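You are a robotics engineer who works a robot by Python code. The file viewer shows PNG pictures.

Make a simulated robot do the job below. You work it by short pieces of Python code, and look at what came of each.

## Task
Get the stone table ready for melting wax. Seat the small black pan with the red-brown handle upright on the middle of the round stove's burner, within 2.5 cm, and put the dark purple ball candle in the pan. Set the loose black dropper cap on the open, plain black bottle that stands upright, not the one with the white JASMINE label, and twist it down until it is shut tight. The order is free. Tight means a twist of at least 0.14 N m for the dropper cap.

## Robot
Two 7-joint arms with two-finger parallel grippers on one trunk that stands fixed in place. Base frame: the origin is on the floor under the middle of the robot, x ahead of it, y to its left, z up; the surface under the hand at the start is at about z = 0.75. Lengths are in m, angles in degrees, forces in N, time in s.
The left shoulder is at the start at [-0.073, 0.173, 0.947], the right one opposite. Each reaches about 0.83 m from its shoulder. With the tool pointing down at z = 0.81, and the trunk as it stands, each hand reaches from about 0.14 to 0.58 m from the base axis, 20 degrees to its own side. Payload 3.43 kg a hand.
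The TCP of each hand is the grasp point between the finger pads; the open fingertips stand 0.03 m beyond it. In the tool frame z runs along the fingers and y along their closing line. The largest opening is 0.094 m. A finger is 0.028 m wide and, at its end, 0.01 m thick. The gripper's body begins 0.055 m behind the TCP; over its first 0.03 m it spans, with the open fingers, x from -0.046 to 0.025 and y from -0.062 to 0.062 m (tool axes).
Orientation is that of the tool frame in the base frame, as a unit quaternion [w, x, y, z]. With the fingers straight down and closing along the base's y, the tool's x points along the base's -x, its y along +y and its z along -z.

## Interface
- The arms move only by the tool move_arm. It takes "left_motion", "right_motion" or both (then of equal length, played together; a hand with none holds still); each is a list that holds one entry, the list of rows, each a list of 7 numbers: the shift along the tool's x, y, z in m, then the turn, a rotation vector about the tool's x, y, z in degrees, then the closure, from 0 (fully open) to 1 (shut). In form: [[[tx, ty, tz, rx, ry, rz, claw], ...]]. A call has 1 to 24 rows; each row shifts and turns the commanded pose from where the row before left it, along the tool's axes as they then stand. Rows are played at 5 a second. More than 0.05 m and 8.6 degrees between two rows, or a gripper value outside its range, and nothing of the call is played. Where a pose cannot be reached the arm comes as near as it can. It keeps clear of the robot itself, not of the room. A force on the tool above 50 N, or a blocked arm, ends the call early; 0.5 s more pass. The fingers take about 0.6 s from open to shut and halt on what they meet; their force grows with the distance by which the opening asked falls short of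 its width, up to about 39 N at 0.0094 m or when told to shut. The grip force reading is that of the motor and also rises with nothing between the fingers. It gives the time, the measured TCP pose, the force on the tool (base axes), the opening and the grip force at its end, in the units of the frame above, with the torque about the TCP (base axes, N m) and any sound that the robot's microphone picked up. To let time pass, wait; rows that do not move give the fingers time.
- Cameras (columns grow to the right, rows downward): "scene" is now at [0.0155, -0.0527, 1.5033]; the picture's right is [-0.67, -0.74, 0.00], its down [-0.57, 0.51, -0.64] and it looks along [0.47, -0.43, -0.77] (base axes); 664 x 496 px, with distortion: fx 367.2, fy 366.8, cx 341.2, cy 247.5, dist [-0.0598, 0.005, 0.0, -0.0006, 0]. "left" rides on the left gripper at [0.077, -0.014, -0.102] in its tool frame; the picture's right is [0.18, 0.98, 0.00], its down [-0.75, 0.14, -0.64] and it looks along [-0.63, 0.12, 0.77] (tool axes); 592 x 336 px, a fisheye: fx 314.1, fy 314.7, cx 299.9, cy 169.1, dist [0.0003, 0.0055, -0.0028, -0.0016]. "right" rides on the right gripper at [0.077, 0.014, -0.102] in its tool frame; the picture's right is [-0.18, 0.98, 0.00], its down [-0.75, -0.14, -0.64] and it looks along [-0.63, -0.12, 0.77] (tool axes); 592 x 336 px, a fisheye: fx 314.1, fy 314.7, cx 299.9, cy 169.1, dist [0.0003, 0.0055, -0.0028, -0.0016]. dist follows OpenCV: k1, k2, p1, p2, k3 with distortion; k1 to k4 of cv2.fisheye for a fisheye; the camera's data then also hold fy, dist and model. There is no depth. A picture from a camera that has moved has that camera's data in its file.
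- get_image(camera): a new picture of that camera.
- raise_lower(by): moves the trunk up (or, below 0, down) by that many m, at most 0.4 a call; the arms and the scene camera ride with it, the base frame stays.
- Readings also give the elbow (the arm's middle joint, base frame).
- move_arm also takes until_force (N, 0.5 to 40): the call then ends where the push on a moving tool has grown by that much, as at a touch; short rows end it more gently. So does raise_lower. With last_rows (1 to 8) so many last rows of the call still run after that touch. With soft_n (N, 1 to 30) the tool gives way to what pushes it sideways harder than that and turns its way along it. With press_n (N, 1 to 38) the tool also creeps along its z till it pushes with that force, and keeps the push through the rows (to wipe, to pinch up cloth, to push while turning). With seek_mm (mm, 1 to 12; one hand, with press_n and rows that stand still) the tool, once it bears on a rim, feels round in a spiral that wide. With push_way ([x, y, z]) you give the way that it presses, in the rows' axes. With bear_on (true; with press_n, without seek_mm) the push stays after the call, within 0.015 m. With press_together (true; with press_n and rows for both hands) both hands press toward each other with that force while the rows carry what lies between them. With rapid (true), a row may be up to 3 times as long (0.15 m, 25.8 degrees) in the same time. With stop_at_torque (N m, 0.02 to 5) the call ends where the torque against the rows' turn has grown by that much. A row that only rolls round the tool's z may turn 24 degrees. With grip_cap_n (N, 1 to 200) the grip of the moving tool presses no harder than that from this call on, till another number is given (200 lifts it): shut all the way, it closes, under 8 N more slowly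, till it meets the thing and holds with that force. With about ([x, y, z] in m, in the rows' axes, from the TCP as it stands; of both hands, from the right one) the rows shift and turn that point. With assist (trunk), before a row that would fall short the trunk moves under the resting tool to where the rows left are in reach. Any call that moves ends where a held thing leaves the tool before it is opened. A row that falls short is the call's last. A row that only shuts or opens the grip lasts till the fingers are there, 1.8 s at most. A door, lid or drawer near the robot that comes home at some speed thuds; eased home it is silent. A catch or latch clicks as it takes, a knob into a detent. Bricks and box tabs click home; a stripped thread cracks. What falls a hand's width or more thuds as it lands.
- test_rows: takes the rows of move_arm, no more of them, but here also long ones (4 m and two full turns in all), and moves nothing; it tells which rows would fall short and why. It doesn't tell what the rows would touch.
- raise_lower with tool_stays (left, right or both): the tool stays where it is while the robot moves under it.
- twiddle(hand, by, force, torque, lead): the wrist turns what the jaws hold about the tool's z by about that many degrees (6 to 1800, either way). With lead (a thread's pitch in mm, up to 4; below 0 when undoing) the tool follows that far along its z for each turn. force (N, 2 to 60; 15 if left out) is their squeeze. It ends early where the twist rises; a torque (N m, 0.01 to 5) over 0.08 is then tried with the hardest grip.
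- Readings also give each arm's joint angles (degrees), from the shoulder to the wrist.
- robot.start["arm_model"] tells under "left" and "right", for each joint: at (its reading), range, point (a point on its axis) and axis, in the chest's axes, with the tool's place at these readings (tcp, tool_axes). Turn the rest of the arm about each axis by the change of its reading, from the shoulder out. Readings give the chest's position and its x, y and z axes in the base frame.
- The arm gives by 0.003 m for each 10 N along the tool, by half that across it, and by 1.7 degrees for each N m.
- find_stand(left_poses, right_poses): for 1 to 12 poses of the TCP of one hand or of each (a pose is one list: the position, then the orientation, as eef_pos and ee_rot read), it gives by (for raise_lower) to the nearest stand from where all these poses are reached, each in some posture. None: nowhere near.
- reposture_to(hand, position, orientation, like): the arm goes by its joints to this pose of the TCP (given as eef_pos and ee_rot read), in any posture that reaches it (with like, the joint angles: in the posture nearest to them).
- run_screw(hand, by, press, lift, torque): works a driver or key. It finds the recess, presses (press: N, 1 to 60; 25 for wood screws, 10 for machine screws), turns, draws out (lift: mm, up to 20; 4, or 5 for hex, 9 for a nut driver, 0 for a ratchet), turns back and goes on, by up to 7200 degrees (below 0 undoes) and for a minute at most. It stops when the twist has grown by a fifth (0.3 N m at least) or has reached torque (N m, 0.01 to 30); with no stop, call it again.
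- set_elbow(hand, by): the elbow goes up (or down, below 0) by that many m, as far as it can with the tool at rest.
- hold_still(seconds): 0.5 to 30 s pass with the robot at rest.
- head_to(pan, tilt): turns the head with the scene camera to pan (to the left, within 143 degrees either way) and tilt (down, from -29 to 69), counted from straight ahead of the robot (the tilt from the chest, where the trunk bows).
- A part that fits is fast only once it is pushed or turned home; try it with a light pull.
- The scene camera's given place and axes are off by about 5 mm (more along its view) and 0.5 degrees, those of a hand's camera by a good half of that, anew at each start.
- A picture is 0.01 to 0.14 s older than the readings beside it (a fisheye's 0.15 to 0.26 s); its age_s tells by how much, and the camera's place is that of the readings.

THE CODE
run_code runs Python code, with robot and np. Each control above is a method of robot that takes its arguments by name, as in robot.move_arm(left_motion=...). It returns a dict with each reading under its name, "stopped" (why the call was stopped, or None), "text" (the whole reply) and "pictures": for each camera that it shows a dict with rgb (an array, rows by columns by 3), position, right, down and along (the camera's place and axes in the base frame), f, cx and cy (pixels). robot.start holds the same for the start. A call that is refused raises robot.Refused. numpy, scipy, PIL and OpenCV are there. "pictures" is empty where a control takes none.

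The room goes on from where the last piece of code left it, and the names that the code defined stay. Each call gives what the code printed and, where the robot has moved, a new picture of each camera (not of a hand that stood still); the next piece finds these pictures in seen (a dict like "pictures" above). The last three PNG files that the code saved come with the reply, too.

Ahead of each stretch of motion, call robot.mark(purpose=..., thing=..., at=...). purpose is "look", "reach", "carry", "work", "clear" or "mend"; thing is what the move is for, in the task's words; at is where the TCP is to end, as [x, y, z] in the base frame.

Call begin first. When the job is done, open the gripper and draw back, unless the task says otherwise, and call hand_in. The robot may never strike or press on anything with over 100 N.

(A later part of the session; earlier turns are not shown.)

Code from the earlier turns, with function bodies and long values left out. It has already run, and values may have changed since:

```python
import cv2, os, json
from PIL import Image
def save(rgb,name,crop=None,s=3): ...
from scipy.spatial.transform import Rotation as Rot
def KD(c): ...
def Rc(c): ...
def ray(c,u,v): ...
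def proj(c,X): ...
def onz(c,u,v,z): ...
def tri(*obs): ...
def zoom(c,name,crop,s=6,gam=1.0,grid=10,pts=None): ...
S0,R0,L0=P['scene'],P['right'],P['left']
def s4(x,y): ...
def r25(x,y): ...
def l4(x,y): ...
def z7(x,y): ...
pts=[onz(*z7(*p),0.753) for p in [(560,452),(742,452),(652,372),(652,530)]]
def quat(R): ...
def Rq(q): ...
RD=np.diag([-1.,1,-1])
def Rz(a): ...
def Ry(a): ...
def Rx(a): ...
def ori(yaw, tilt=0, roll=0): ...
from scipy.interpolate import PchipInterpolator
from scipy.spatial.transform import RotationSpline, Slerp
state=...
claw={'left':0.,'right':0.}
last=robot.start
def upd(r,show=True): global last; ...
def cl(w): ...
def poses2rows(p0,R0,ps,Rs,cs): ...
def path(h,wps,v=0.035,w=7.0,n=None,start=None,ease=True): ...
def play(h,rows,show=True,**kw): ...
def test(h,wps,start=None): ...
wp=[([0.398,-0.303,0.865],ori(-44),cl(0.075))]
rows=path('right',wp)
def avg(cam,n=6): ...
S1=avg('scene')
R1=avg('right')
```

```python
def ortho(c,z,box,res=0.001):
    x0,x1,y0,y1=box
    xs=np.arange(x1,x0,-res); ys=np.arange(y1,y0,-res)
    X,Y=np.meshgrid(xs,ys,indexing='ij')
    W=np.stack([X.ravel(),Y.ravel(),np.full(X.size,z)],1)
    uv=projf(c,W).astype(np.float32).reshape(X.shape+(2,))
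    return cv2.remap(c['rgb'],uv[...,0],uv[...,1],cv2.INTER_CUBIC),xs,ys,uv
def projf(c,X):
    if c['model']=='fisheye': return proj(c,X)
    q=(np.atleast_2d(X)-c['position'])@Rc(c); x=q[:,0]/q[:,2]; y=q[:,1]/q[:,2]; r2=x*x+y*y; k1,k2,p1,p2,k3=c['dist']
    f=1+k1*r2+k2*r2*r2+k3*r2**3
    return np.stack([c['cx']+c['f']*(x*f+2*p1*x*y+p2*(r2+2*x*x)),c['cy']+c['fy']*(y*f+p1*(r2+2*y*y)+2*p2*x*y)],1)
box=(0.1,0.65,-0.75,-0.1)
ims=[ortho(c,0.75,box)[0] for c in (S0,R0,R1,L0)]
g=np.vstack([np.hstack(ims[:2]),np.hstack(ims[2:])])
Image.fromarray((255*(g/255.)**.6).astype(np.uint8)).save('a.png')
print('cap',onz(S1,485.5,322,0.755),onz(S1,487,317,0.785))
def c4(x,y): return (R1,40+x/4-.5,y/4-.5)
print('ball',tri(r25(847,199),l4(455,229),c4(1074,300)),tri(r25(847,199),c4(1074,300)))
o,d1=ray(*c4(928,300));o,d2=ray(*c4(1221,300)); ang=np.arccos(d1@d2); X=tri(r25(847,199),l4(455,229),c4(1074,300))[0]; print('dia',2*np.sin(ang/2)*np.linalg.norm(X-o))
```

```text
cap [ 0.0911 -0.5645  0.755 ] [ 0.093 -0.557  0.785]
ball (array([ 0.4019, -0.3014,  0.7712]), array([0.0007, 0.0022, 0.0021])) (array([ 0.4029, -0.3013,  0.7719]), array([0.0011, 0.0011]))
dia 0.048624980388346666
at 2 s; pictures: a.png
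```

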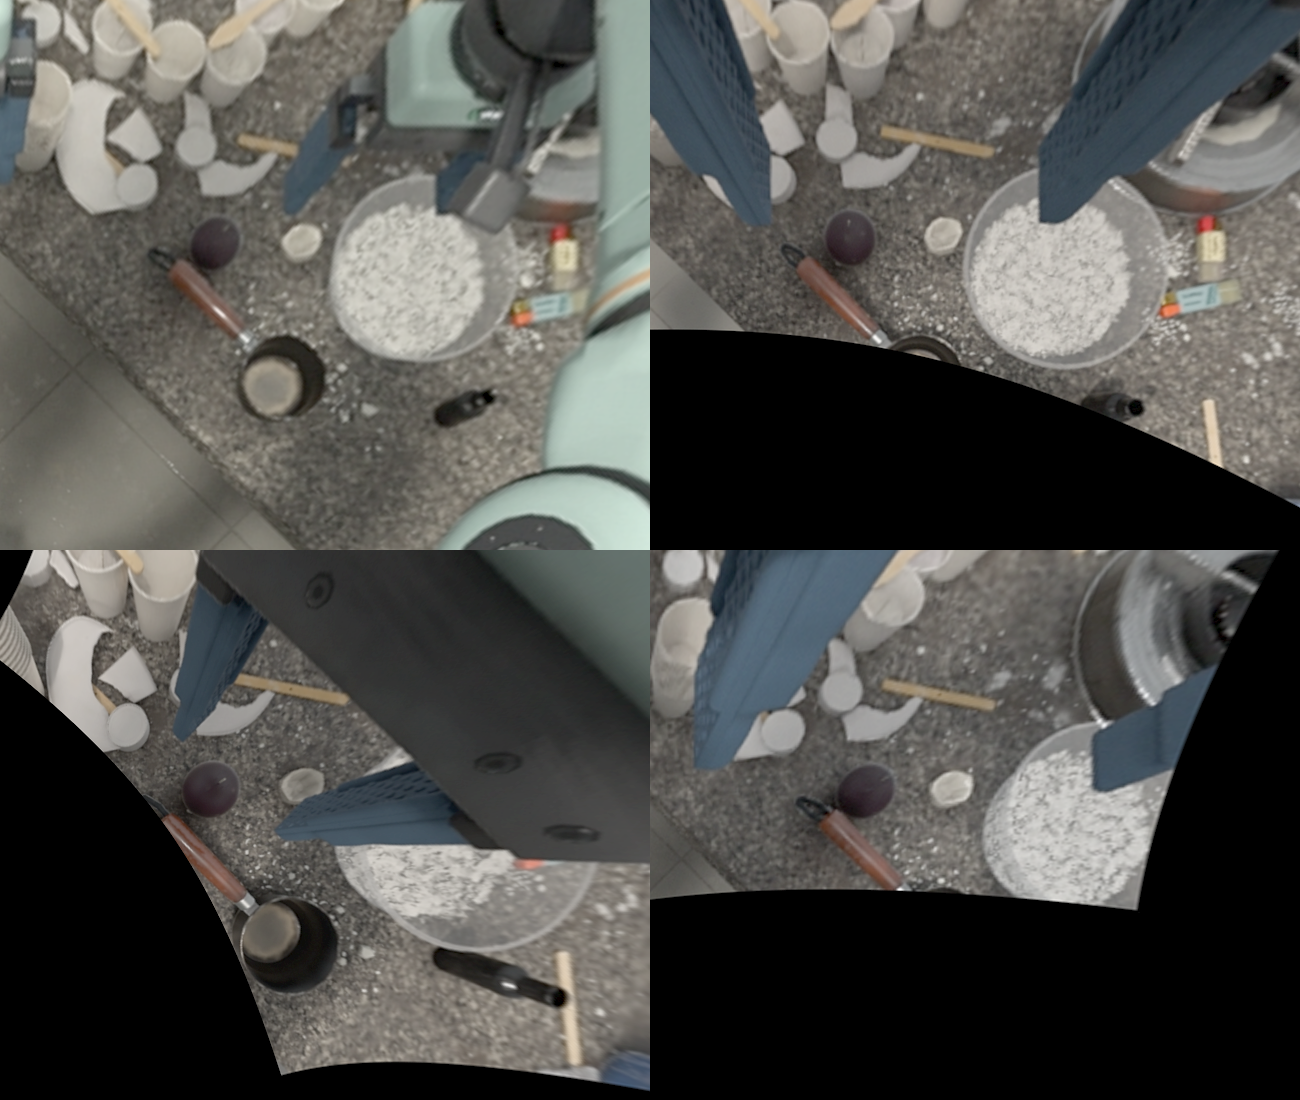

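```python
from scipy.optimize import least_squares
views={'S0':('scene',S0),'S1':('scene',S1),'R0':('right',R0),'R1':('right',R1),'L0':('left',L0)}
cal={'scene':np.zeros(6),'right':np.zeros(6),'left':np.zeros(6)}; zt=0.75
def fix(c,cam,p=None):
    p=cal[cam] if p is None else p
    R=Rc(c); U,_,Vt=np.linalg.svd(R); R=U@Vt
    R2=R@Rot.from_rotvec(p[3:]).as_matrix(); d=dict(c)
    d['position']=np.array(c['position'])+R@p[:3]; d['right'],d['down'],d['along']=R2.T
    return d
def rays(c,uv):
    uv=np.atleast_2d(uv); x=(uv[:,0]-c['cx'])/c['f']; y=(uv[:,1]-c['cy'])/c['fy']; D=c['dist']
    if c['model']=='fisheye':
        rd=np.hypot(x,y); th=rd.copy()
        for _ in range(10):
            t2=th*th; th=rd/(1+D[0]*t2+D[1]*t2**2+D[2]*t2**3+D[3]*t2**4)
        d=np.stack([x/rd*np.sin(th),y/rd*np.sin(th),np.cos(th)],1)
    else:
        K,D=KD(c); n=cv2.undistortPointsIter(uv.astype(float)[:,None],K,D,None,None,(3,30,1e-9))[:,0]; d=np.c_[n,np.ones(len(n))]
    d=d@Rc(c).T; return d/np.linalg.norm(d,axis=1)[:,None]
def onzs(c,uv,z):
    d=rays(c,uv); return c['position']+d*((z-c['position'][2])/d[:,2])[:,None]
def match(a,b,box,sr=12,hw=16,step=16,thr=0.6):
    out=[];G=[]
    for n in (a,b):
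        cam,c=views[n]; im,xs,ys,uv=ortho(fix(c,cam),zt,box)
        ok=(uv[...,0]>2)&(uv[...,0]<c['rgb'].shape[1]-3)&(uv[...,1]>2)&(uv[...,1]<c['rgb'].shape[0]-3)
        g=np.log(im.astype(np.float32).mean(2)+10); g=cv2.GaussianBlur(g,(0,0),1.2)-cv2.GaussianBlur(g,(0,0),4)
        gs=cv2.GaussianBlur(im.astype(np.float32),(0,0),3)
        tbl=(gs.mean(2)<135)&(gs.mean(2)>25)&(gs[...,0]>gs[...,2]-2)&(gs[...,0]<gs[...,1]+14)&ok
        G.append((g,uv,tbl,ok))
    (ga,uva,ta,oka),(gb,uvb,tb,okb)=G; m=hw+sr
    for i in range(m,ga.shape[0]-m,step):
        for j in range(m,ga.shape[1]-m,step):
            if ta[i-hw:i+hw+1,j-hw:j+hw+1].mean()<.97 or tb[i-hw:i+hw+1,j-hw:j+hw+1].mean()<.9: continue
            r=cv2.matchTemplate(gb[i-m:i+m+1,j-m:j+m+1],ga[i-hw:i+hw+1,j-hw:j+hw+1],cv2.TM_CCOEFF_NORMED)
            k,l=np.unravel_index(r.argmax(),r.shape)
            if r[k,l]<thr or min(k,l)==0 or max(k,l)==2*sr: continue
            dk=.5*(r[k-1,l]-r[k+1,l])/(r[k-1,l]-2*r[k,l]+r[k+1,l]); dl=.5*(r[k,l-1]-r[k,l+1])/(r[k,l-1]-2*r[k,l]+r[k,l+1])
            pb=cv2.remap(uvb,np.array([[j+l-sr+dl]],np.float32),np.array([[i+k-sr+dk]],np.float32),cv2.INTER_LINEAR)[0,0]
            out.append(np.r_[uva[i,j],pb])
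    return np.array(out)
M={}
def domatch(pairs,box=(0.0,0.65,-0.8,-0.1),**k):
    for a,b in pairs:
        m=match(a,b,box,**k); print(a,b,len(m),end='; ')
        if len(m): M[a,b]=m
    print()
def ba():
    global zt
    def res(x,rep=False):
        cp={'scene':x[0:6],'right':x[6:12],'left':x[12:18]}; z=x[18]; o=[]
        for (a,b),m in M.items():
            A=onzs(fix(views[a][1],views[a][0],cp[views[a][0]]),m[:,:2],z);B=onzs(fix(views[b][1],views[b][0],cp[views[b][0]]),m[:,2:],z)
            e=(A-B)[:,:2]
            if rep: print(a,b,len(m),'med',np.median(e,0)*1000,'mad',np.median(abs(e))*1000)
            o.append(e.ravel()/0.0007/max(1,np.sqrt(len(m)/15)))
        o+= [x[0:3]/.005,x[3:6]/.008,x[6:9]/.003,x[9:12]/.005,x[12:15]/.003,x[15:18]/.005,[(z-.75)/.01]]
        return np.concatenate(o)
    s=least_squares(res,np.r_[cal['scene'],cal['right'],cal['left'],zt],loss='soft_l1',f_scale=1.5,x_scale=0.003)
    x=s.x; cal['scene'],cal['right'],cal['left'],zt=x[:6],x[6:12],x[12:18],x[18]
    res(x,True); print(cal,zt); print('sd',np.sqrt(np.diag(np.linalg.inv(s.jac.T@s.jac))))
prs=[('S0','R0'),('S0','R1'),('R0','R1'),('L0','R0'),('L0','R1'),('S0','L0'),('S1','R0')]
domatch(prs); ba(); domatch(prs,sr=4,thr=.55); ba()
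```

```text
S0 R0 155; S0 R1 110; R0 R1 121; L0 R0 168; L0 R1 56; S0 L0 156; S1 R0 110; 
S0 R0 155 med [0.1274 0.1461] mad 0.3911752935452373
S0 R1 110 med [-0.3899 -0.3672] mad 0.6329214136534811
R0 R1 121 med [ 0.4449 -0.1285] mad 0.7708676555500948
L0 R0 168 med [0.2311 0.2863] mad 0.32889435156738256
L0 R1 56 med [-0.2457  0.2708] mad 0.45671552116174907
S0 L0 156 med [ 0.0204 -0.1376] mad 0.2609392347319439
S1 R0 110 med [0.2042 0.2776] mad 0.3908994918306319
{'scene': array([-0.01  , -0.0007,  0.0049,  0.0073,  0.0016, -0.0085]), 'right': array([-0.0011,  0.0049,  0.    ,  0.0021, -0.0037, -0.0036]), 'left': array([-0.0066,  0.0009,  0.0041, -0.001 , -0.0026, -0.0074])} 0.7579014261885266
sd [0.0024 0.002  0.0021 0.0016 0.0027 0.0031 0.0007 0.0017 0.0019 0.0009
 0.0024 0.003  0.0011 0.0019 0.0023 0.0021 0.0028 0.0033 0.0026]
S0 R0 165; S0 R1 119; R0 R1 127; L0 R0 164; L0 R1 46; S0 L0 148; S1 R0 120; 
S0 R0 165 med [0.1489 0.2402] mad 0.36190791895318597
S0 R1 119 med [-0.4965 -0.3638] mad 0.6485155908782791
R0 R1 127 med [ 0.807  -0.1502] mad 0.827625682297134
L0 R0 164 med [0.2752 0.1872] mad 0.2965854382318278
L0 R1 46 med [-0.204   0.2302] mad 0.3197678301946061
S0 L0 148 med [-0.0216  0.0406] mad 0.24856805855863473
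S1 R0 120 med [0.1885 0.2442] mad 0.3338051074686932
{'scene': array([-0.0099, -0.0005,  0.0045,  0.0076,  0.0015, -0.0085]), 'right': array([-0.001 ,  0.005 ,  0.0002,  0.0022, -0.004 , -0.0035]), 'left': array([-0.0074,  0.0007,  0.0035, -0.0024, -0.0015, -0.0064])} 0.7578934694361122
sd [0.0023 0.002  0.0021 0.0016 0.0026 0.003  0.0007 0.0016 0.0018 0.0009
 0.0024 0.0029 0.001  0.0019 0.0022 0.0021 0.0027 0.0032 0.0026]
at 2 s; pictures: none, as the robot has not moved
```

```python
def fingerpts(p,R,w):
    L=[]
    for s in (-1,1):
        for x in np.linspace(-.014,.014,5):
            for z in (0.03,0.0):
                L.append(p+R@np.array([x,s*w/2,z]))
    return np.array(L)
p,R=state['right']
zoom(R1,'a.png',(170,70,440,200),5,0.5,10,fingerpts(p,R,.0751))
zoom(fix(R1,'right'),'b.png',(170,70,440,200),5,0.5,10,fingerpts(p,R,.0751))
p0,Rr0=np.array(robot.start['right_eef_pos']),Rq(robot.start['right_ee_rot'])
zoom(fix(S0,'scene'),'c.png',(300,200,400,290),10,0.6,10,fingerpts(p0,Rr0,.094))
print(robot.get_image(camera='right')['text'])
```

```text
taken
at 2 s; pictures: a.png, b.png, c.png
```

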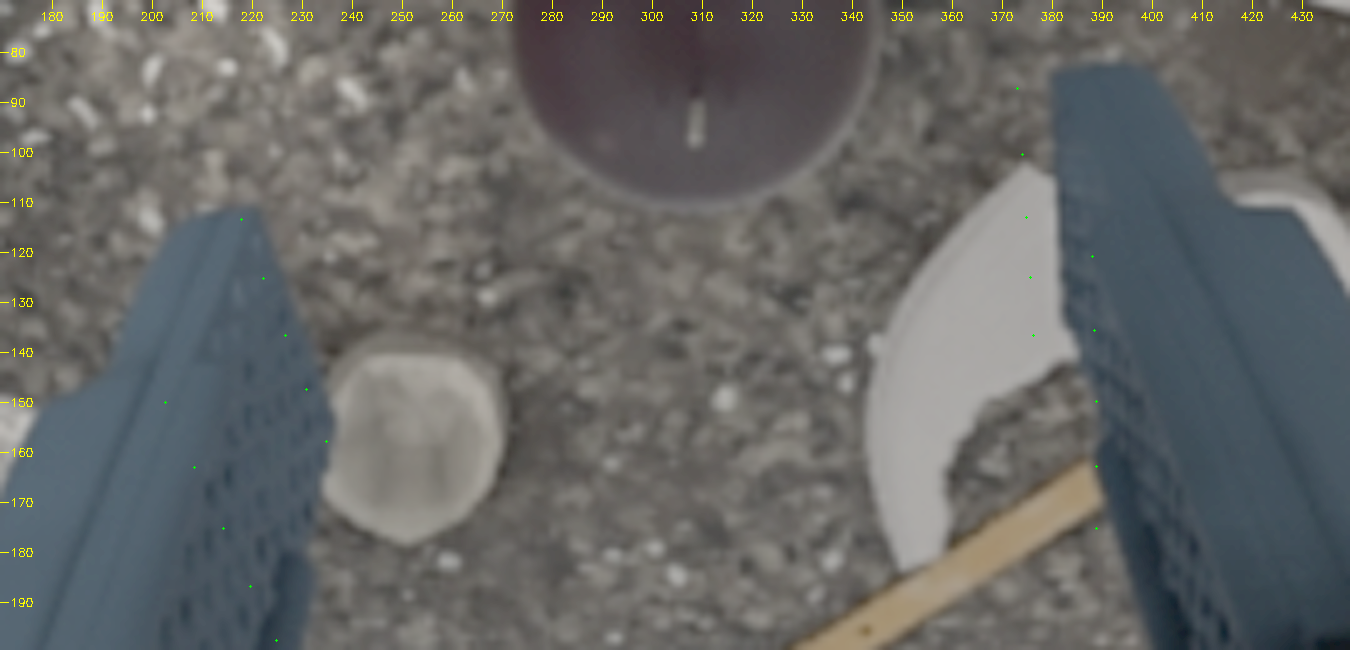

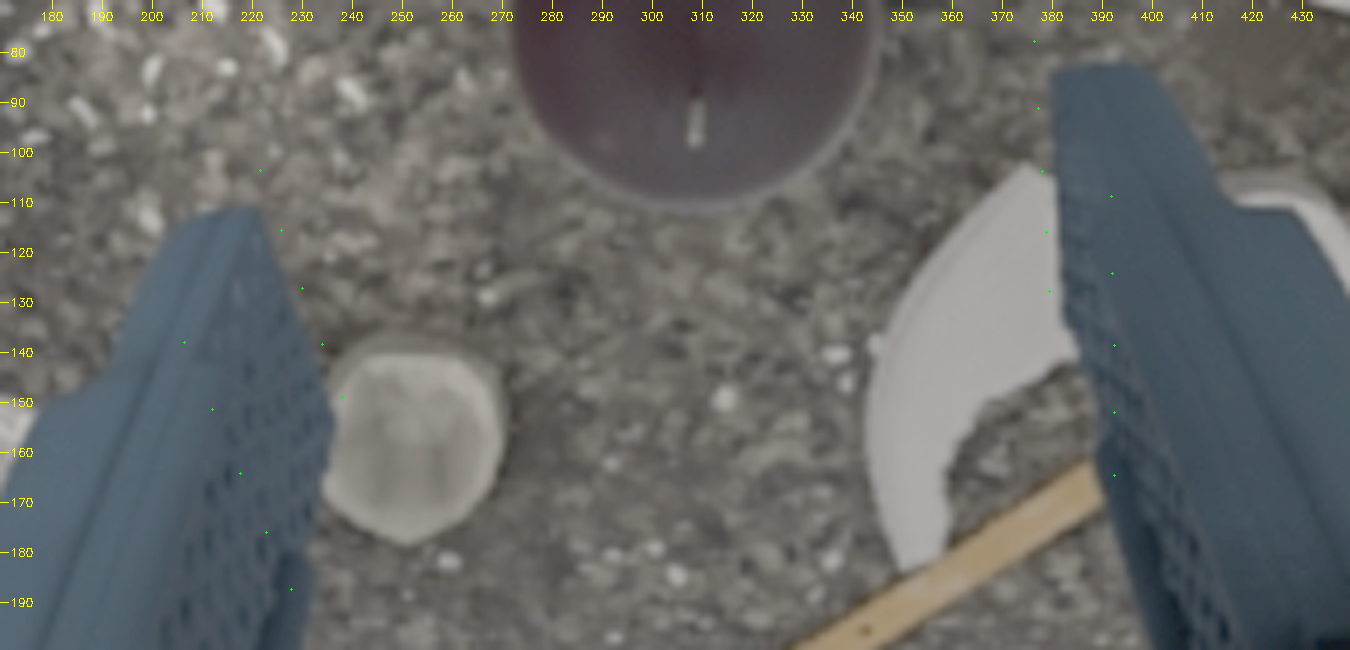

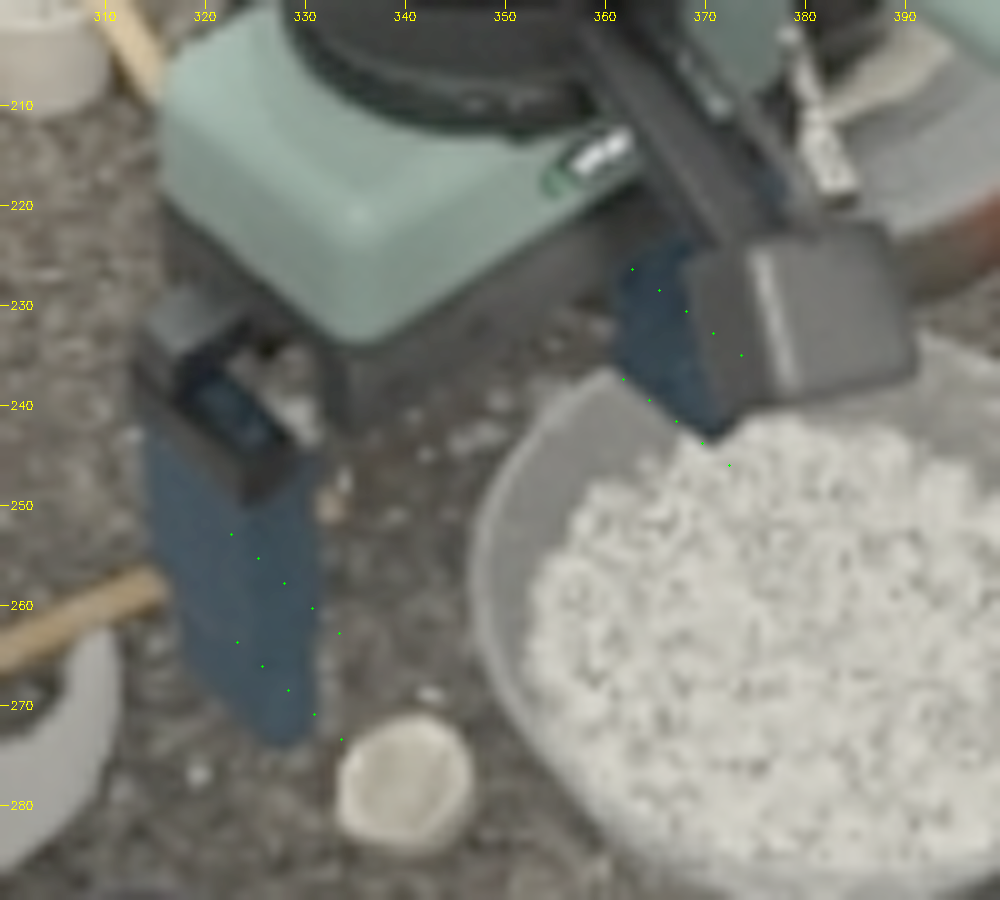

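```python
poses={'R1':state['right']}
FO=[('R1',.0751,[(.014,-1,221.1,111.3),(-.014,-1,236.5,154.5),(.014,1,379.9,83.5),(-.014,1,382.1,134.5)])]
pv={}
def V(n):
    cam,c=views[n]; return fix(c,cam,cal[cam]+pv.get(n,np.zeros(6)))
def ba(rep=True):
    global zt
    hv=[n for n in views if views[n][0]!='scene']
    def res(x,rep=False):
        cp={'scene':x[0:6],'right':x[6:12],'left':x[12:18]}; z=x[18]; o=[]
        dv={n:x[21+6*i:27+6*i] for i,n in enumerate(hv)}
        C={n:fix(c,cam,cp[cam]+dv.get(n,0)) for n,(cam,c) in views.items()}
        for (a,b),m in M.items():
            e=(onzs(C[a],m[:,:2],z)-onzs(C[b],m[:,2:],z))[:,:2]
            if rep: print(a,b,len(m),'med',np.median(e,0)*1000,'mad %.2f'%(np.median(abs(e))*1000))
            o.append(e.ravel()/0.0005/max(1,np.sqrt(len(m)/15)))
        for n,w,L in FO:
            p,R=poses[n]; cam,c=views[n]; c=fix(c,cam,cp[cam])
            e=proj(c,[p+R@np.array([a,s*(w/2+x[19]),.03+x[20]]) for a,s,_,_ in L])-np.array([l[2:] for l in L])
            if rep: print('fing',e.ravel())
            o.append(e.ravel()/1.0)
        o+= [x[0:3]/.005,x[3:6]/.008,x[6:9]/.003,x[9:12]/.005,x[12:15]/.003,x[15:18]/.005,[(z-.75)/.006,x[19]/.001,x[20]/.001]]
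        for n in hv: o+=[dv[n][:3]/.001,dv[n][3:]/.003]
        return np.concatenate(o)
    s=least_squares(res,np.r_[cal['scene'],cal['right'],cal['left'],zt,0,0,np.concatenate([pv.get(n,np.zeros(6)) for n in hv])],loss='soft_l1',f_scale=2,x_scale=0.003)
    x=s.x; cal['scene'],cal['right'],cal['left'],zt=x[:6],x[6:12],x[12:18],x[18]
    for i,n in enumerate(hv): pv[n]=x[21+6*i:27+6*i]
    res(x,rep); print(cal,zt,x[19:21]); print(pv)
ba()
def T(*obs): return tri(*[(V(n),u,v) for n,u,v in obs])
ball=T(('R0',)+r25(847,199)[1:],('L0',)+l4(455,229)[1:],('R1',)+c4(1074,300)[1:],('S0',)+z7(238,270)[1:]); print('ball',ball); ball=ball[0]
print('dia',2*np.sin(ang/2)*np.linalg.norm(ball-V('R1')['position']))
def fitcircle(obs,x0):
    def res(x):
        o=[]
        for n,uv in obs:
            X=onzs(V(n),np.array(uv),x[2]); o.append(np.hypot(X[:,0]-x[0],X[:,1]-x[1])-x[3])
        return np.concatenate(o)
    s=least_squares(res,x0); print('resid',s.fun.std()); return s.x
rimR=[c4(*p)[1:] for p in [(57,205),(90,95),(215,22),(335,65),(415,200),(425,300),(385,395),(270,445),(150,395),(80,300)]]
rimS=[z7(*p)[1:] for p in [(536,415),(783,415),(660,303),(660,547),(570,335),(750,335),(570,505),(745,505)]]
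rim=fitcircle([('R1',rimR),('S0',rimS)],[.26,-.37,.79,.04]); print('rim',rim)
flR=[c4(*p)[1:] for p in [(187,170),(215,75),(220,265),(330,335),(400,320)]]
flS=[z7(*p)[1:] for p in [(560,452),(742,452),(652,372),(652,530)]]
print('floor',fitcircle([('R1',flR),('S0',flS)],[.26,-.37,.76,.03]))
hf=T(('S0',)+z7(471,400)[1:],('R0',)+r25(768,24)[1:],('R1',)+c4(503,143)[1:]);he=T(('S0',)+z7(183,385)[1:],('R0',)+r25(935,141)[1:],('L0',)+l4(530,172)[1:]);print(hf,he)
print('mouth',T(('S0',)+z7(1097,103)[1:],('R0',96.3,12.7)))
```

```text
S0 R0 165 med [-0.0013  0.1387] mad 0.22
S0 R1 119 med [-0.1392  0.015 ] mad 0.24
R0 R1 127 med [ 0.0627 -0.0066] mad 0.18
L0 R0 164 med [0.0874 0.337 ] mad 0.28
L0 R1 46 med [-0.0354 -0.0378] mad 0.16
S0 L0 148 med [-0.     -0.0964] mad 0.18
S1 R0 120 med [-0.0465  0.0683] mad 0.21
fing [-0.4718 -0.9932  0.7733  0.9451 -0.2148  0.6779  0.1306 -0.5288]
{'scene': array([-0.0086, -0.0067, -0.0001, -0.0038,  0.0019, -0.0094]), 'right': array([-0.0018,  0.0024,  0.0009,  0.0073, -0.0024, -0.0036]), 'left': array([-0.004 ,  0.0002,  0.0039,  0.0024, -0.0016, -0.0024])} 0.752624578004147 [0.0008 0.    ]
{'R0': array([ 0.0008,  0.0006,  0.0001,  0.0012, -0.0021,  0.0028]), 'R1': array([-0.0015, -0.0005, -0.    ,  0.0013,  0.0007, -0.0047]), 'L0': array([-0.0004,  0.    ,  0.0004,  0.0008, -0.0006, -0.0009])}
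ball (array([ 0.4003, -0.3037,  0.7742]), array([0.0001, 0.0004, 0.0003, 0.0007]))
dia 0.04802698741743796
resid 0.0017378677722846756
rim [ 0.2663 -0.3679  0.784   0.0408]
resid 0.001120905577635088
floor [ 0.2689 -0.3679  0.7574  0.0299]
(array([ 0.3085, -0.3253,  0.7875]), array([0.0006, 0.0003, 0.0003])) (array([ 0.372 , -0.2608,  0.7863]), array([0.0012, 0.0005, 0.0013]))
mouth (array([ 0.2418, -0.5421,  0.816 ]), array([0.0007, 0.0007]))
at 2 s; pictures: none, as the robot has not moved
```

```python
def circ(x,n=40):
    a=np.linspace(0,2*np.pi,n,endpoint=False); Q=Rot.from_rotvec([x[4],x[5],0]).as_matrix() if len(x)>4 else np.eye(3)
    return np.array(x[:3])+(np.stack([np.cos(a),np.sin(a),0*a],1)*x[3])@Q.T
def fitc3(obs,x0):
    def res(x):
        nrm=Rot.from_rotvec([x[4],x[5],0]).apply([0,0,1]); o=[]
        for n,uv in obs:
            c=V(n); d=rays(c,np.array(uv)); X=c['position']+d*(((x[:3]-c['position'])@nrm)/(d@nrm))[:,None]
            o.append(np.linalg.norm(X-x[:3],axis=1)-x[3])
        return np.concatenate(o)
    s=least_squares(res,x0); print('resid',s.fun.std()); return s.x
rim3=fitc3([('R1',rimR),('S0',rimS)],[.26,-.37,.79,.04,0,0]); print(rim3)
print(fitc3([('R1',rimR)],[.26,-.37,.79,.04,0,0]))
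for z in (.785,.79,.795,.80):
    X=onzs(V('R1'),np.array(rimR),z); s=least_squares(lambda x:np.hypot(X[:,0]-x[0],X[:,1]-x[1])-x[2],[.26,-.37,.04]); 
    Y=onzs(V('S0'),np.array(rimS),z); s2=least_squares(lambda x:np.hypot(Y[:,0]-x[0],Y[:,1]-x[1])-x[2],[.26,-.37,.04]); print(z,s.x,s.fun.std(),s2.x,s2.fun.std())
zoom(V('R1'),'a.png',(40,0,190,125),7,0.5,10,circ(rim3))
zoom(V('S1'),'b.png',(340,290,410,350),14,0.5,10,circ(rim3))
```

```text
resid 0.0015011826243503668
[ 0.2663 -0.3674  0.784   0.04   -0.0811 -0.0303]
resid 2.10426654389671e-09
[ 0.3505 -0.2415  0.968   0.     -0.0144 -0.0411]
0.785 [ 0.2673 -0.3687  0.0403] 0.0003036641939941303 [ 0.2655 -0.3658  0.041 ] 0.001876100316160986
0.79 [ 0.2696 -0.3652  0.0392] 0.000295368464937125 [ 0.2639 -0.3636  0.0407] 0.0018631198326356784
0.795 [ 0.2718 -0.3618  0.0381] 0.0002870727358801195 [ 0.2622 -0.3614  0.0404] 0.0018501393491111666
0.8 [ 0.2741 -0.3583  0.037 ] 0.00027877700682315767 [ 0.2605 -0.3592  0.0402] 0.001837158865586465
at 2 s; pictures: a.png, b.png
```

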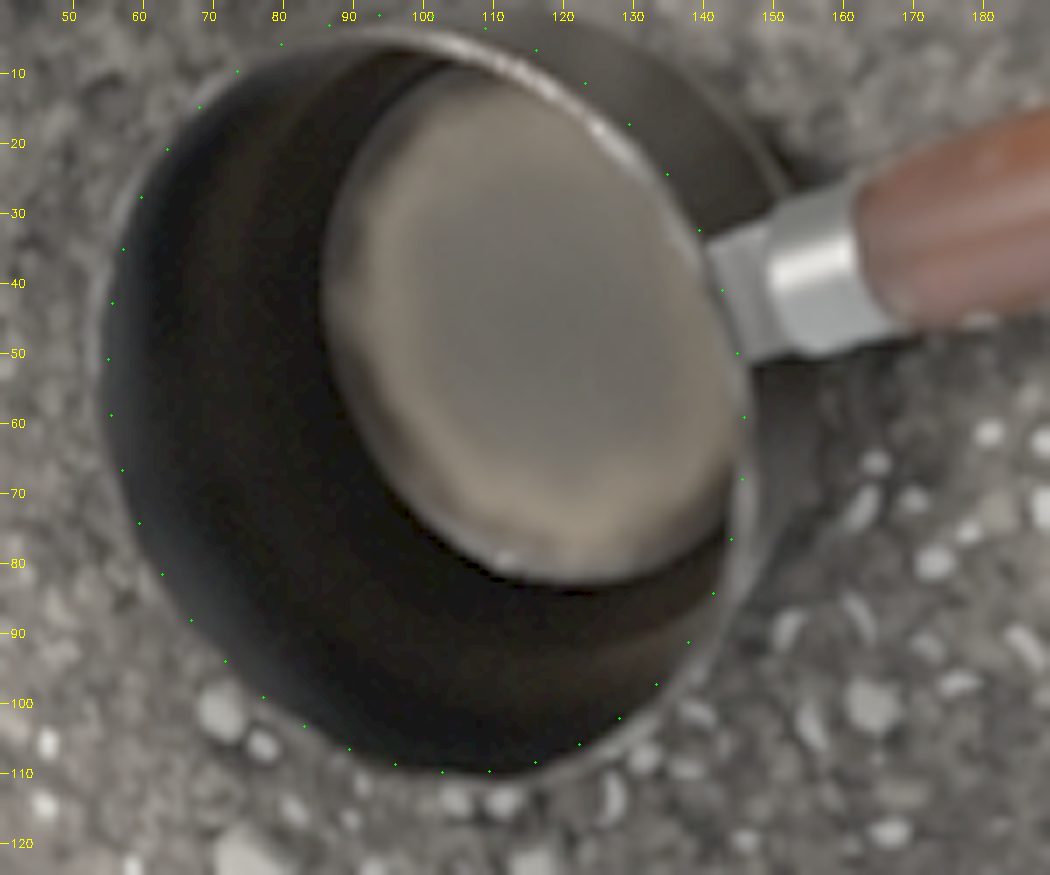

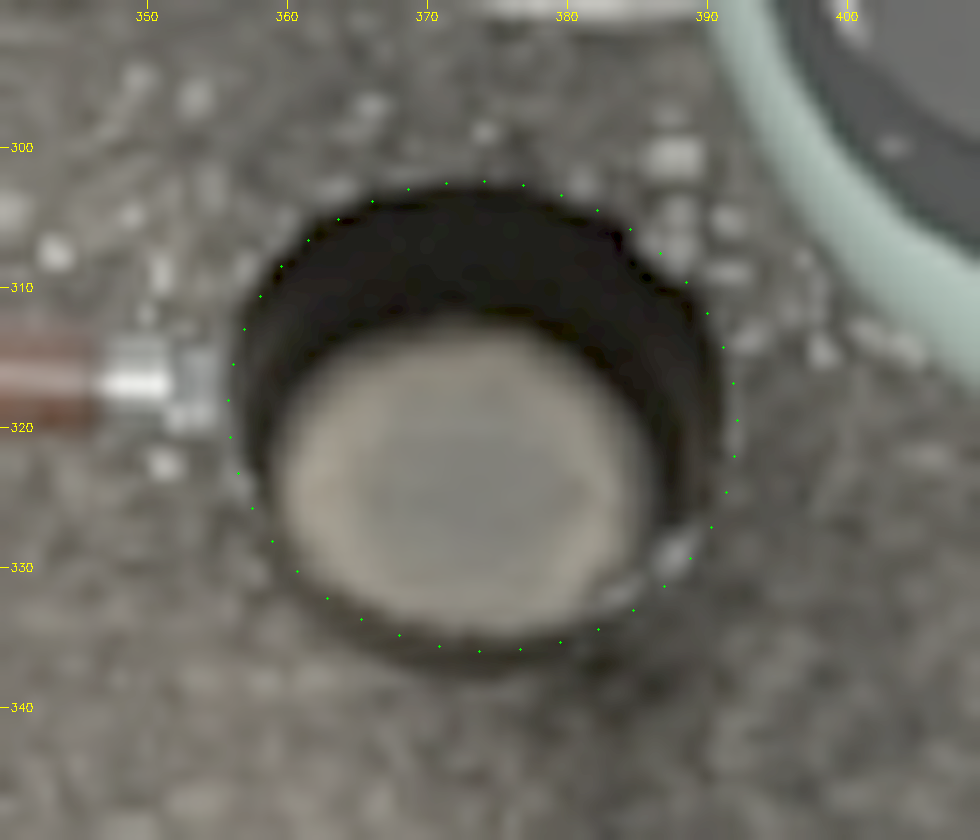

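```python
pr_r=T(('S1',407.7,186.3),('R0',83.8,196.6)); pr_n=T(('S0',383.3,218.3),('R0',141.4,164.5)); print(pr_r,pr_n)
for z in (.81,.82,.83,.84):
    print(z,'ctr',onz(V('S1'),372.8,190.3,z),'left',onz(V('L0'),28,153.5,z),'right',onz(V('R0'),83.8,196.6,z),'near',onz(V('R0'),141.4,164.5,z),'far',onz(V('S1'),362.7,165.8,z))
    print('  inner',[onz(V('S1'),320+x/10-.5,155+y/10-.5,z)[:2] for x,y in [(468,370),(600,350),(515,310),(548,403)]])
# own kinematic model
AM=robot.start['arm_model']
def fk(h,q,chest=None):
    m=AM[h]; Tm=np.eye(4); J=[]
    for i in range(7):
        a=np.array(m['axis'][i]); a/=np.linalg.norm(a); pt=np.array(m['point'][i])
        J.append((Tm@np.r_[pt,1])[:3])
        Ri=Rot.from_rotvec(a*np.radians(q[i]-m['at'][i])).as_matrix(); Ti=np.eye(4); Ti[:3,:3]=Ri; Ti[:3,3]=pt-Ri@pt; Tm=Tm@Ti
    cp,CA=chest or (np.array(last['chest position']),np.array(last['chest axes']).T)
    p=cp+CA@(Tm@np.r_[m['tcp'],1])[:3]; R=CA@Tm[:3,:3]@np.array(m['tool_axes']).T
    return p,R,cp+np.array(J)@CA.T
print(fk('right',last['right_joint angles']),state['right'])
def ik(h,p,R,q0,chest=None,wq=2e-5):
    lo,hi=np.array(AM[h]['range']).T
    def res(q):
        a,B,_=fk(h,q,chest); U,_,Vt=np.linalg.svd(B)
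        return np.r_[a-p,0.15*Rot.from_matrix(R.T@U@Vt).as_rotvec(),wq*(q-q0)]
    s=least_squares(res,np.clip(q0,lo+3.1,hi-3.1),bounds=(lo+3,hi-3)); return s.x,np.linalg.norm(s.fun[:6])
```

```text
(array([ 0.474 , -0.7025,  0.8363]), array([0.003, 0.003])) (array([ 0.4597, -0.5939,  0.7968]), array([0.0006, 0.0006]))
0.81 ctr [ 0.5486 -0.6403  0.81  ] left [ 0.6019 -0.5412  0.81  ] right [ 0.4911 -0.7373  0.81  ] near [ 0.4505 -0.5829  0.81  ] far [ 0.6473 -0.6952  0.81  ]
  inner [array([ 0.5571, -0.6229]), array([ 0.5386, -0.6571]), array([ 0.5666, -0.6509]), array([ 0.5325, -0.6302])]
0.82 ctr [ 0.5411 -0.6318  0.82  ] left [ 0.5921 -0.5283  0.82  ] right [ 0.4833 -0.7239  0.82  ] near [ 0.4439 -0.5744  0.82  ] far [ 0.6384 -0.6859  0.82  ]
  inner [array([ 0.5494, -0.6147]), array([ 0.5312, -0.6484]), array([ 0.5588, -0.6423]), array([ 0.5252, -0.6219])]
0.83 ctr [ 0.5336 -0.6234  0.83  ] left [ 0.5823 -0.5154  0.83  ] right [ 0.4754 -0.7104  0.83  ] near [ 0.4374 -0.5659  0.83  ] far [ 0.6295 -0.6767  0.83  ]
  inner [array([ 0.5418, -0.6064]), array([ 0.5238, -0.6397]), array([ 0.5511, -0.6336]), array([ 0.518 , -0.6136])]
0.84 ctr [ 0.5261 -0.6149  0.84  ] left [ 0.5725 -0.5025  0.84  ] right [ 0.4676 -0.697   0.84  ] near [ 0.4308 -0.5575  0.84  ] far [ 0.6205 -0.6674  0.84  ]
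  inner [array([ 0.5342, -0.5982]), array([ 0.5165, -0.631 ]), array([ 0.5433, -0.625 ]), array([ 0.5107, -0.6053])]
(array([ 0.3997, -0.3037,  0.8655]), array([[-0.7182,  0.6959,  0.0009],
       [ 0.6958,  0.7181, -0.0018],
       [-0.0019, -0.0006, -1.    ]]), array([[-0.0982, -0.1183,  0.8003],
       [-0.0723, -0.1725,  0.9466],
       [-0.023 , -0.206 ,  1.0228],
       [ 0.1218, -0.284 ,  1.1814],
       [ 0.2211, -0.2984,  1.1661],
       [ 0.3996, -0.3033,  1.0706],
       [ 0.3996, -0.3034,  1.0005]])) (array([ 0.3985, -0.3045,  0.8666]), array([[-0.7187,  0.6953,  0.0019],
       [ 0.6953,  0.7187, -0.0008],
       [-0.0019,  0.0008, -1.    ]]))
at 2 s; pictures: none, as the robot has not moved
```

```python
pan=np.array([0.269,-0.366]); hd=np.array([0.372-0.3085,-0.2608+0.3253]); hd/=np.linalg.norm(hd); ha=np.degrees(np.arctan2(hd[1],hd[0])); print(ha)
stove=np.array([0.548,-0.640])
q=np.array(last['right_joint angles'])
for tilt in (25,30,35,40):
  for d in (0.095,0.11):
    g=np.r_[pan+hd*d,0.79]; Rg=ori(ha-180,tilt)
    q1,e1=ik('right',g,Rg,np.array([0,30,0,90,-20,60,130.]))
    y=-37; pl=np.r_[stove-d*np.array([np.cos(np.radians(y)),np.sin(np.radians(y))]),0.85]
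    q2,e2=ik('right',pl,ori(y,tilt),np.array([0,40,0,50,-20,60,10.]))
    print(tilt,d,q1.round(),round(e1,4),q2.round(),round(e2,4))
    print('   ',test('right',[([.27,-.366,.86],ori(-134)),(g+[0,0,.06],Rg),(g,Rg),(g+[0,0,.1],Rg),(pl+[0,0,.04],ori(y,tilt)),(pl,ori(y,tilt))]))
```

```text
45.447614170860554
25 0.095 [ -6.  30. -12.  94. -35.  67. 150.] 0.0 [ 31.  41.  -3.  44. -12.  51.   5.] 0.0
    every row is in reach
25 0.11 [ -7.  32. -12.  92. -35.  68. 151.] 0.0 [ 29.  36.  -4.  53. -12.  47.   6.] 0.0
    every row is in reach
30 0.095 [ -8.  33. -13.  92. -37.  71. 151.] 0.0 [ 30.  37.  -4.  54. -12.  40.   6.] 0.0
    every row is in reach
30 0.11 [ -9.  35. -13.  89. -36.  73. 151.] 0.0 [ 29.  33.  -6.  61. -12.  37.   7.] 0.0
    every row is in reach
35 0.095 [ -9.  36. -14.  89. -37.  75. 152.] 0.0 [ 29.  34.  -6.  62. -14.  31.   8.] 0.0
    every row is in reach
35 0.11 [-10.  38. -14.  86. -37.  77. 152.] 0.0 [ 27.  31.  -7.  68. -14.  27.   9.] 0.0
    every row is in reach
40 0.095 [-10.  39. -16.  86. -38.  80. 152.] 0.0 [ 27.  32.  -8.  68. -15.  21.  11.] 0.0
    every row is in reach
40 0.11 [-11.  41. -15.  83. -37.  81. 152.] 0.0 [ 26.  29. -10.  74. -16.  18.  12.] 0.0
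    every row is in reach
at 2 s; pictures: scene
```

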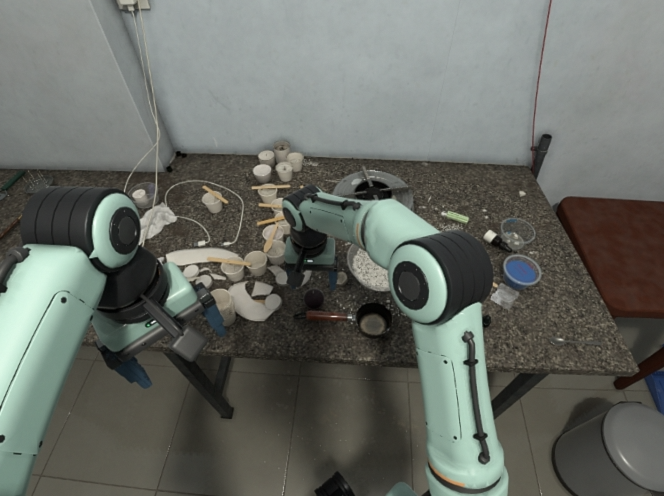

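```python
g=np.array([0.4003,-0.3035,0.7975])
robot.mark(purpose='reach',thing='dark purple ball candle',at=list(g))
rows=path('right',[(g,ori(-44),cl(0.066))],v=0.022)
r=play('right',rows,show=False); print(state['right'][0],r['right_ft_force'])
r=play('right',[[0,0,0,0,0,0,1]],grip_cap_n=14)
```

```text
[ 0.3997 -0.3023  0.7954] [-0.6, 0.2, 0.1]
time_s: 6.0
left_eef_pos: [0.2962, -0.0231, 1.0998]
left_ee_rot: [0.0, 0.0, 1.0, -0.001]
left_ft_force: [0.3, -0.6, 0.3]
left_mean force: [0.02, -0.17, -0.04]
left_torque: [0.02, -0.02, -0.02]
left_grip_width: 0.094
left_grasp_force: 0.1
left_joint angles: [-45.6, 20.9, 2.7, 69.3, -22.0, 97.6, 45.0]
left_elbow: [0.0809, 0.1728, 1.2298]
right_eef_pos: [0.3998, -0.3023, 0.7952]
right_ee_rot: [-0.002, 0.376, 0.926, 0.0]
right_ft_force: [0.0, 1.0, -0.1]
right_mean force: [0.13, -0.12, -0.14]
right_torque: [0.0, -0.03, 0.01]
right_grip_width: 0.0488
right_grasp_force: 11.6
right_joint angles: [6.1, 27.5, -4.3, 88.3, -20.0, 52.4, 43.4]
right_elbow: [0.1464, -0.2848, 1.1571]
right joints allow a turn about the tool's z of: [180.0, -240.0]
trunk travel left (down, up): [-0.225, 0.11]
chest position: [-0.1018, 0.0009, 0.9518]
chest axes: [[0.9847, 0.0, -0.1744], [0.0, 1.0, 0.0], [0.1744, 0.0, 0.9847]]
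head pan, tilt: [-41.9, 50.4]
at 6 s; pictures: scene, right
```

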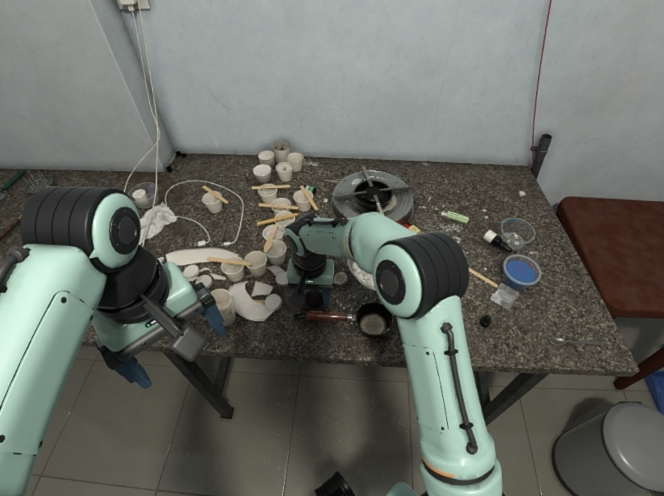

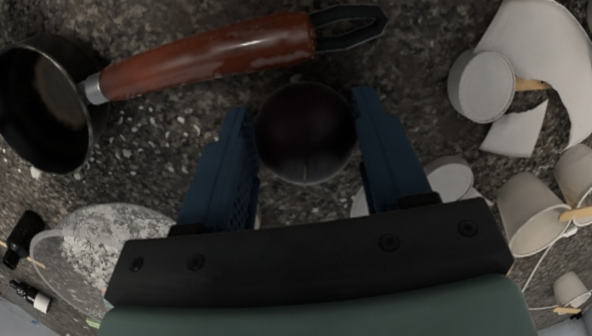

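```python
cmd={'left':state['left'],'right':(np.array([0.398,-0.303,0.865])+np.array([0.4003,-0.3035,0.7975])-poses['R1'][0],ori(-44))}
def addview(n,cam,k=5):
    c=avg(cam,k); views[n]=(cam,c)
    if cam!='scene': poses[n]=state[cam]
    return c
addview('S2','scene',8); addview('R2','right')
domatch([('S2','R0'),('S2','R1'),('S2','R2'),('R1','R2'),('R0','R2')],sr=5,thr=.55); ba()
zoom(V('S2'),'a.png',(320,155,430,235),10,0.7)
zoom(V('S2'),'b.png',(465,300,505,340),20,0.5,5)
zoom(V('R2'),'c.png',(200,50,420,220),6,0.5,10,fingerpts(*state['right'],.0488))
```

```text
S2 R0 168; S2 R1 70; S2 R2 22; R1 R2 51; R0 R2 33; 
S0 R0 165 med [0.0359 0.237 ] mad 0.25
S0 R1 119 med [-0.2295  0.0599] mad 0.29
R0 R1 127 med [-0.0227 -0.0746] mad 0.19
L0 R0 164 med [0.1319 0.3693] mad 0.29
L0 R1 46 med [-0.1035  0.022 ] mad 0.15
S0 L0 148 med [-0.0139 -0.0082] mad 0.17
S1 R0 120 med [-0.0131  0.1661] mad 0.23
S2 R0 168 med [-0.0029  0.0687] mad 0.21
S2 R1 70 med [-0.0156 -0.093 ] mad 0.23
S2 R2 22 med [ 0.1351 -0.2407] mad 0.36
R1 R2 51 med [-0.0085 -0.1903] mad 0.35
R0 R2 33 med [0.1839 0.329 ] mad 0.30
fing [-0.3773 -1.1134  0.8874  0.9395 -0.0882  0.602   0.2215 -0.4982]
{'scene': array([-0.0098, -0.0077,  0.0024, -0.0045,  0.0023, -0.0097]), 'right': array([-0.002 ,  0.0023,  0.0012,  0.0067, -0.0018, -0.0037]), 'left': array([-0.0048,  0.0009,  0.0054,  0.003 , -0.0017, -0.0024])} 0.7530438576125794 [ 0.0007 -0.    ]
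{'R0': array([ 0.001 ,  0.0015,  0.001 ,  0.0026, -0.0026,  0.0028]), 'R1': array([-0.0007,  0.0001,  0.0004,  0.0017, -0.0001, -0.0045]), 'L0': array([-0.0004,  0.0001,  0.0005,  0.0011, -0.0006, -0.0008]), 'R2': array([-0.0025, -0.001 , -0.0014, -0.0022,  0.0002, -0.0004])}
at 6 s; pictures: a.png, b.png, c.png
```

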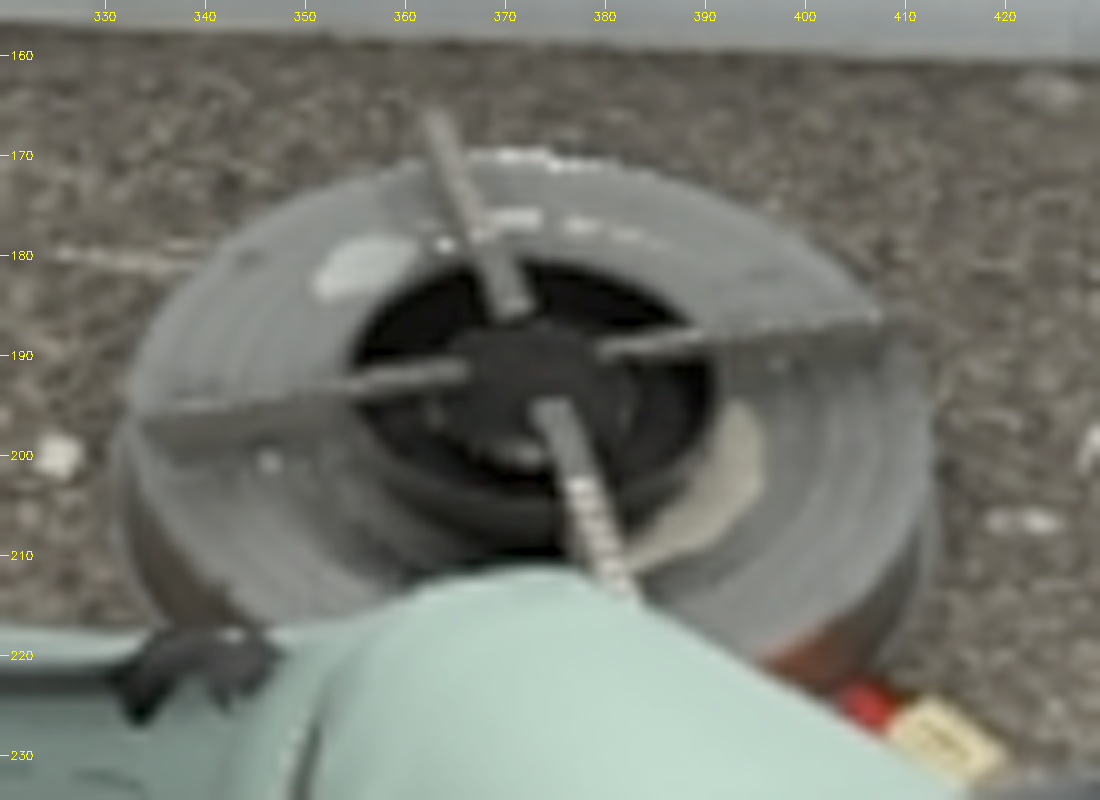

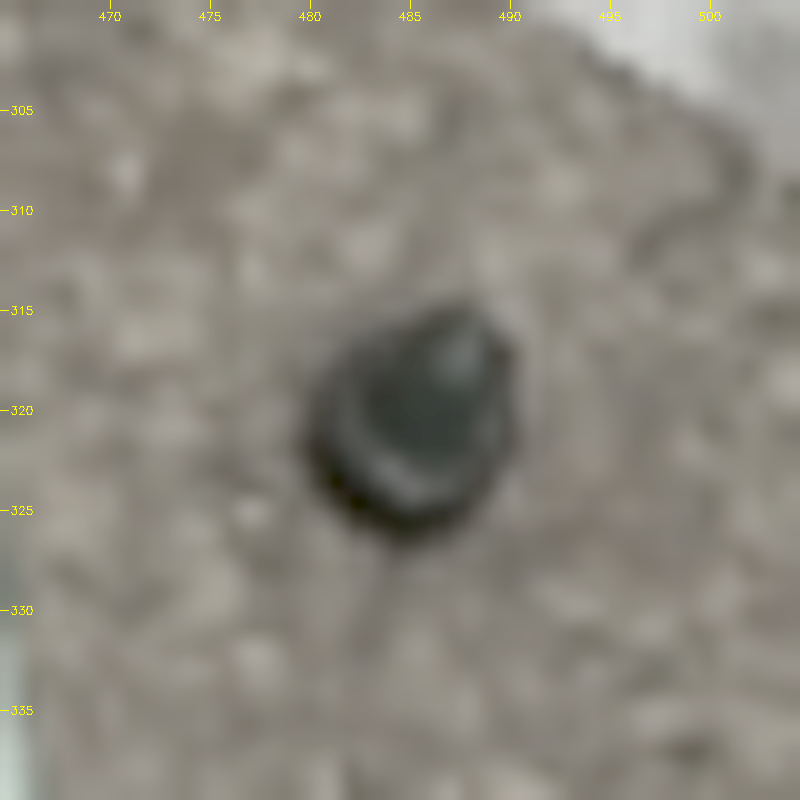

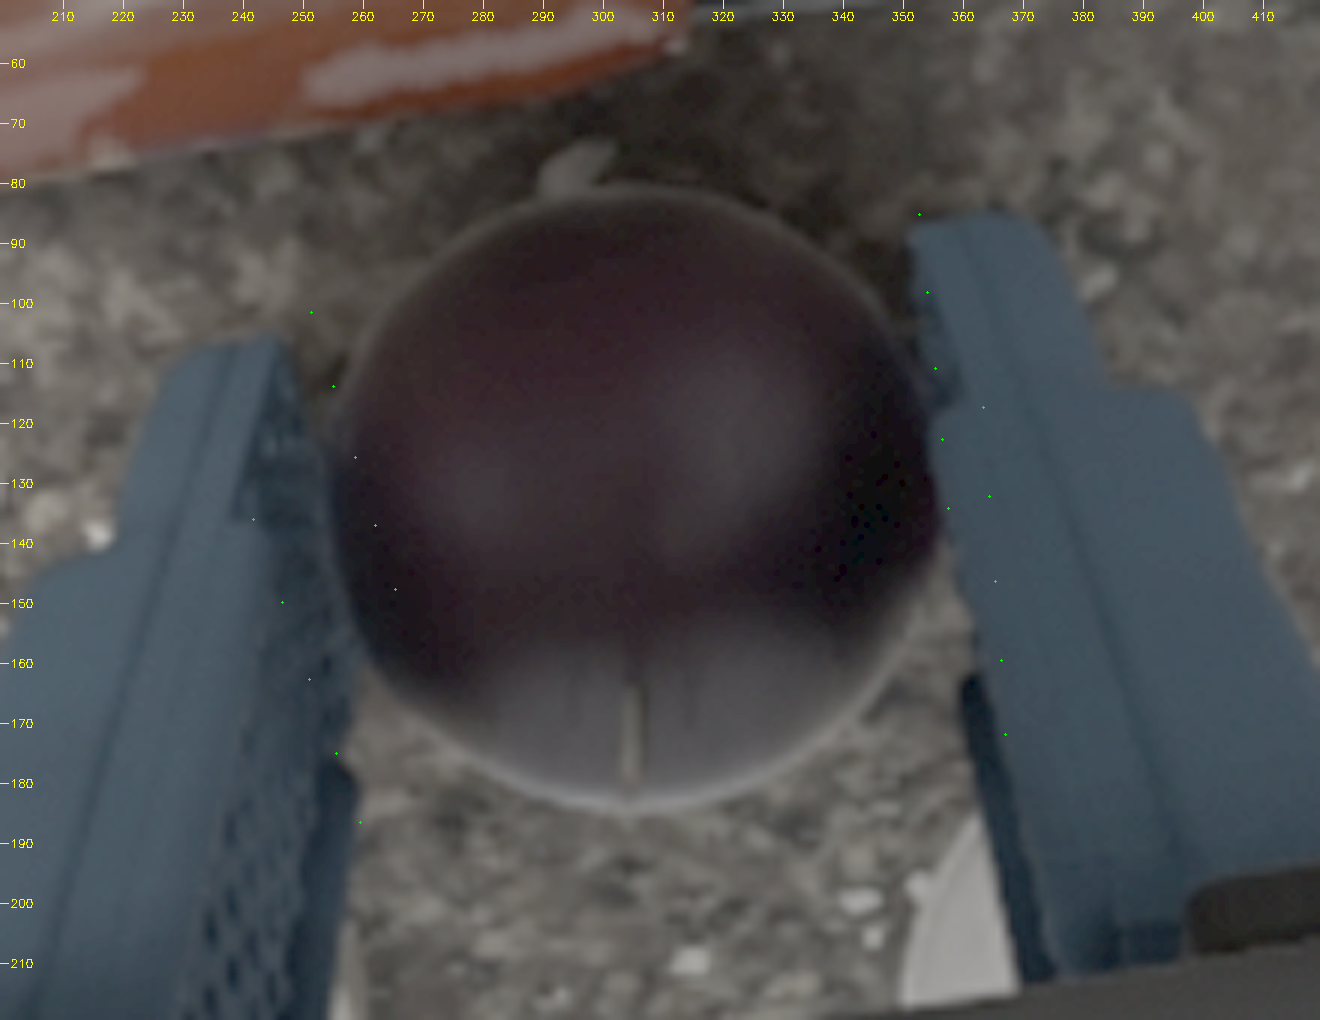

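```python
def go(h,wps,v=0.035,w=7.0,show=False,n=None,ease=True,**kw):
    rows=path(h,wps,v=v,w=w,start=cmd[h],n=n,ease=ease)
    r=play(h,rows,show=show,**kw)
    cmd[h]=state[h] if r['stopped'] else (np.array(wps[-1][0],float),wps[-1][1])
    brief(h,len(rows)); return r
def brief(h,n=''):
    r=last; e=Rot.from_matrix(state[h][1]@cmd[h][1].T).as_rotvec(degrees=True)
    print(h,n,'t',r['time_s'],'pos',state[h][0],'err',(state[h][0]-cmd[h][0])*1000,e.round(2),'F',r[h+'_ft_force'],'T',r[h+'_torque'],'w',r[h+'_grip_width'],'gf',r[h+'_grasp_force'],'q',r[h+'_joint angles'])
    for l in r['text'].split('\n'):
        if any(k in l for k in ('sound','heard','short','thud','click')): print('  !!',l)
pan=np.array([0.269,-0.366])
robot.mark(purpose='carry',thing='dark purple ball candle',at=[0.269,-0.366,0.808])
r=go('right',[([0.398,-0.304,0.84],ori(-48),1),([0.34,-0.335,0.868],ori(-90),1),([0.269,-0.366,0.85],ori(-134.5),1)],v=0.03,w=7.5)
```

```text
right 16 t 9.7 pos [ 0.2688 -0.3671  0.8503] err [-0.2 -1.1  0.3] [ 0.26 -0.02  0.3 ] F [-0.2, -0.1, -0.8] T [0.03, 0.0, 0.0] w 0.0488 gf 10.8 q [1.9, 4.2, -20.4, 111.5, -17.0, 48.5, 119.9]
at 10 s; pictures: scene, right
```

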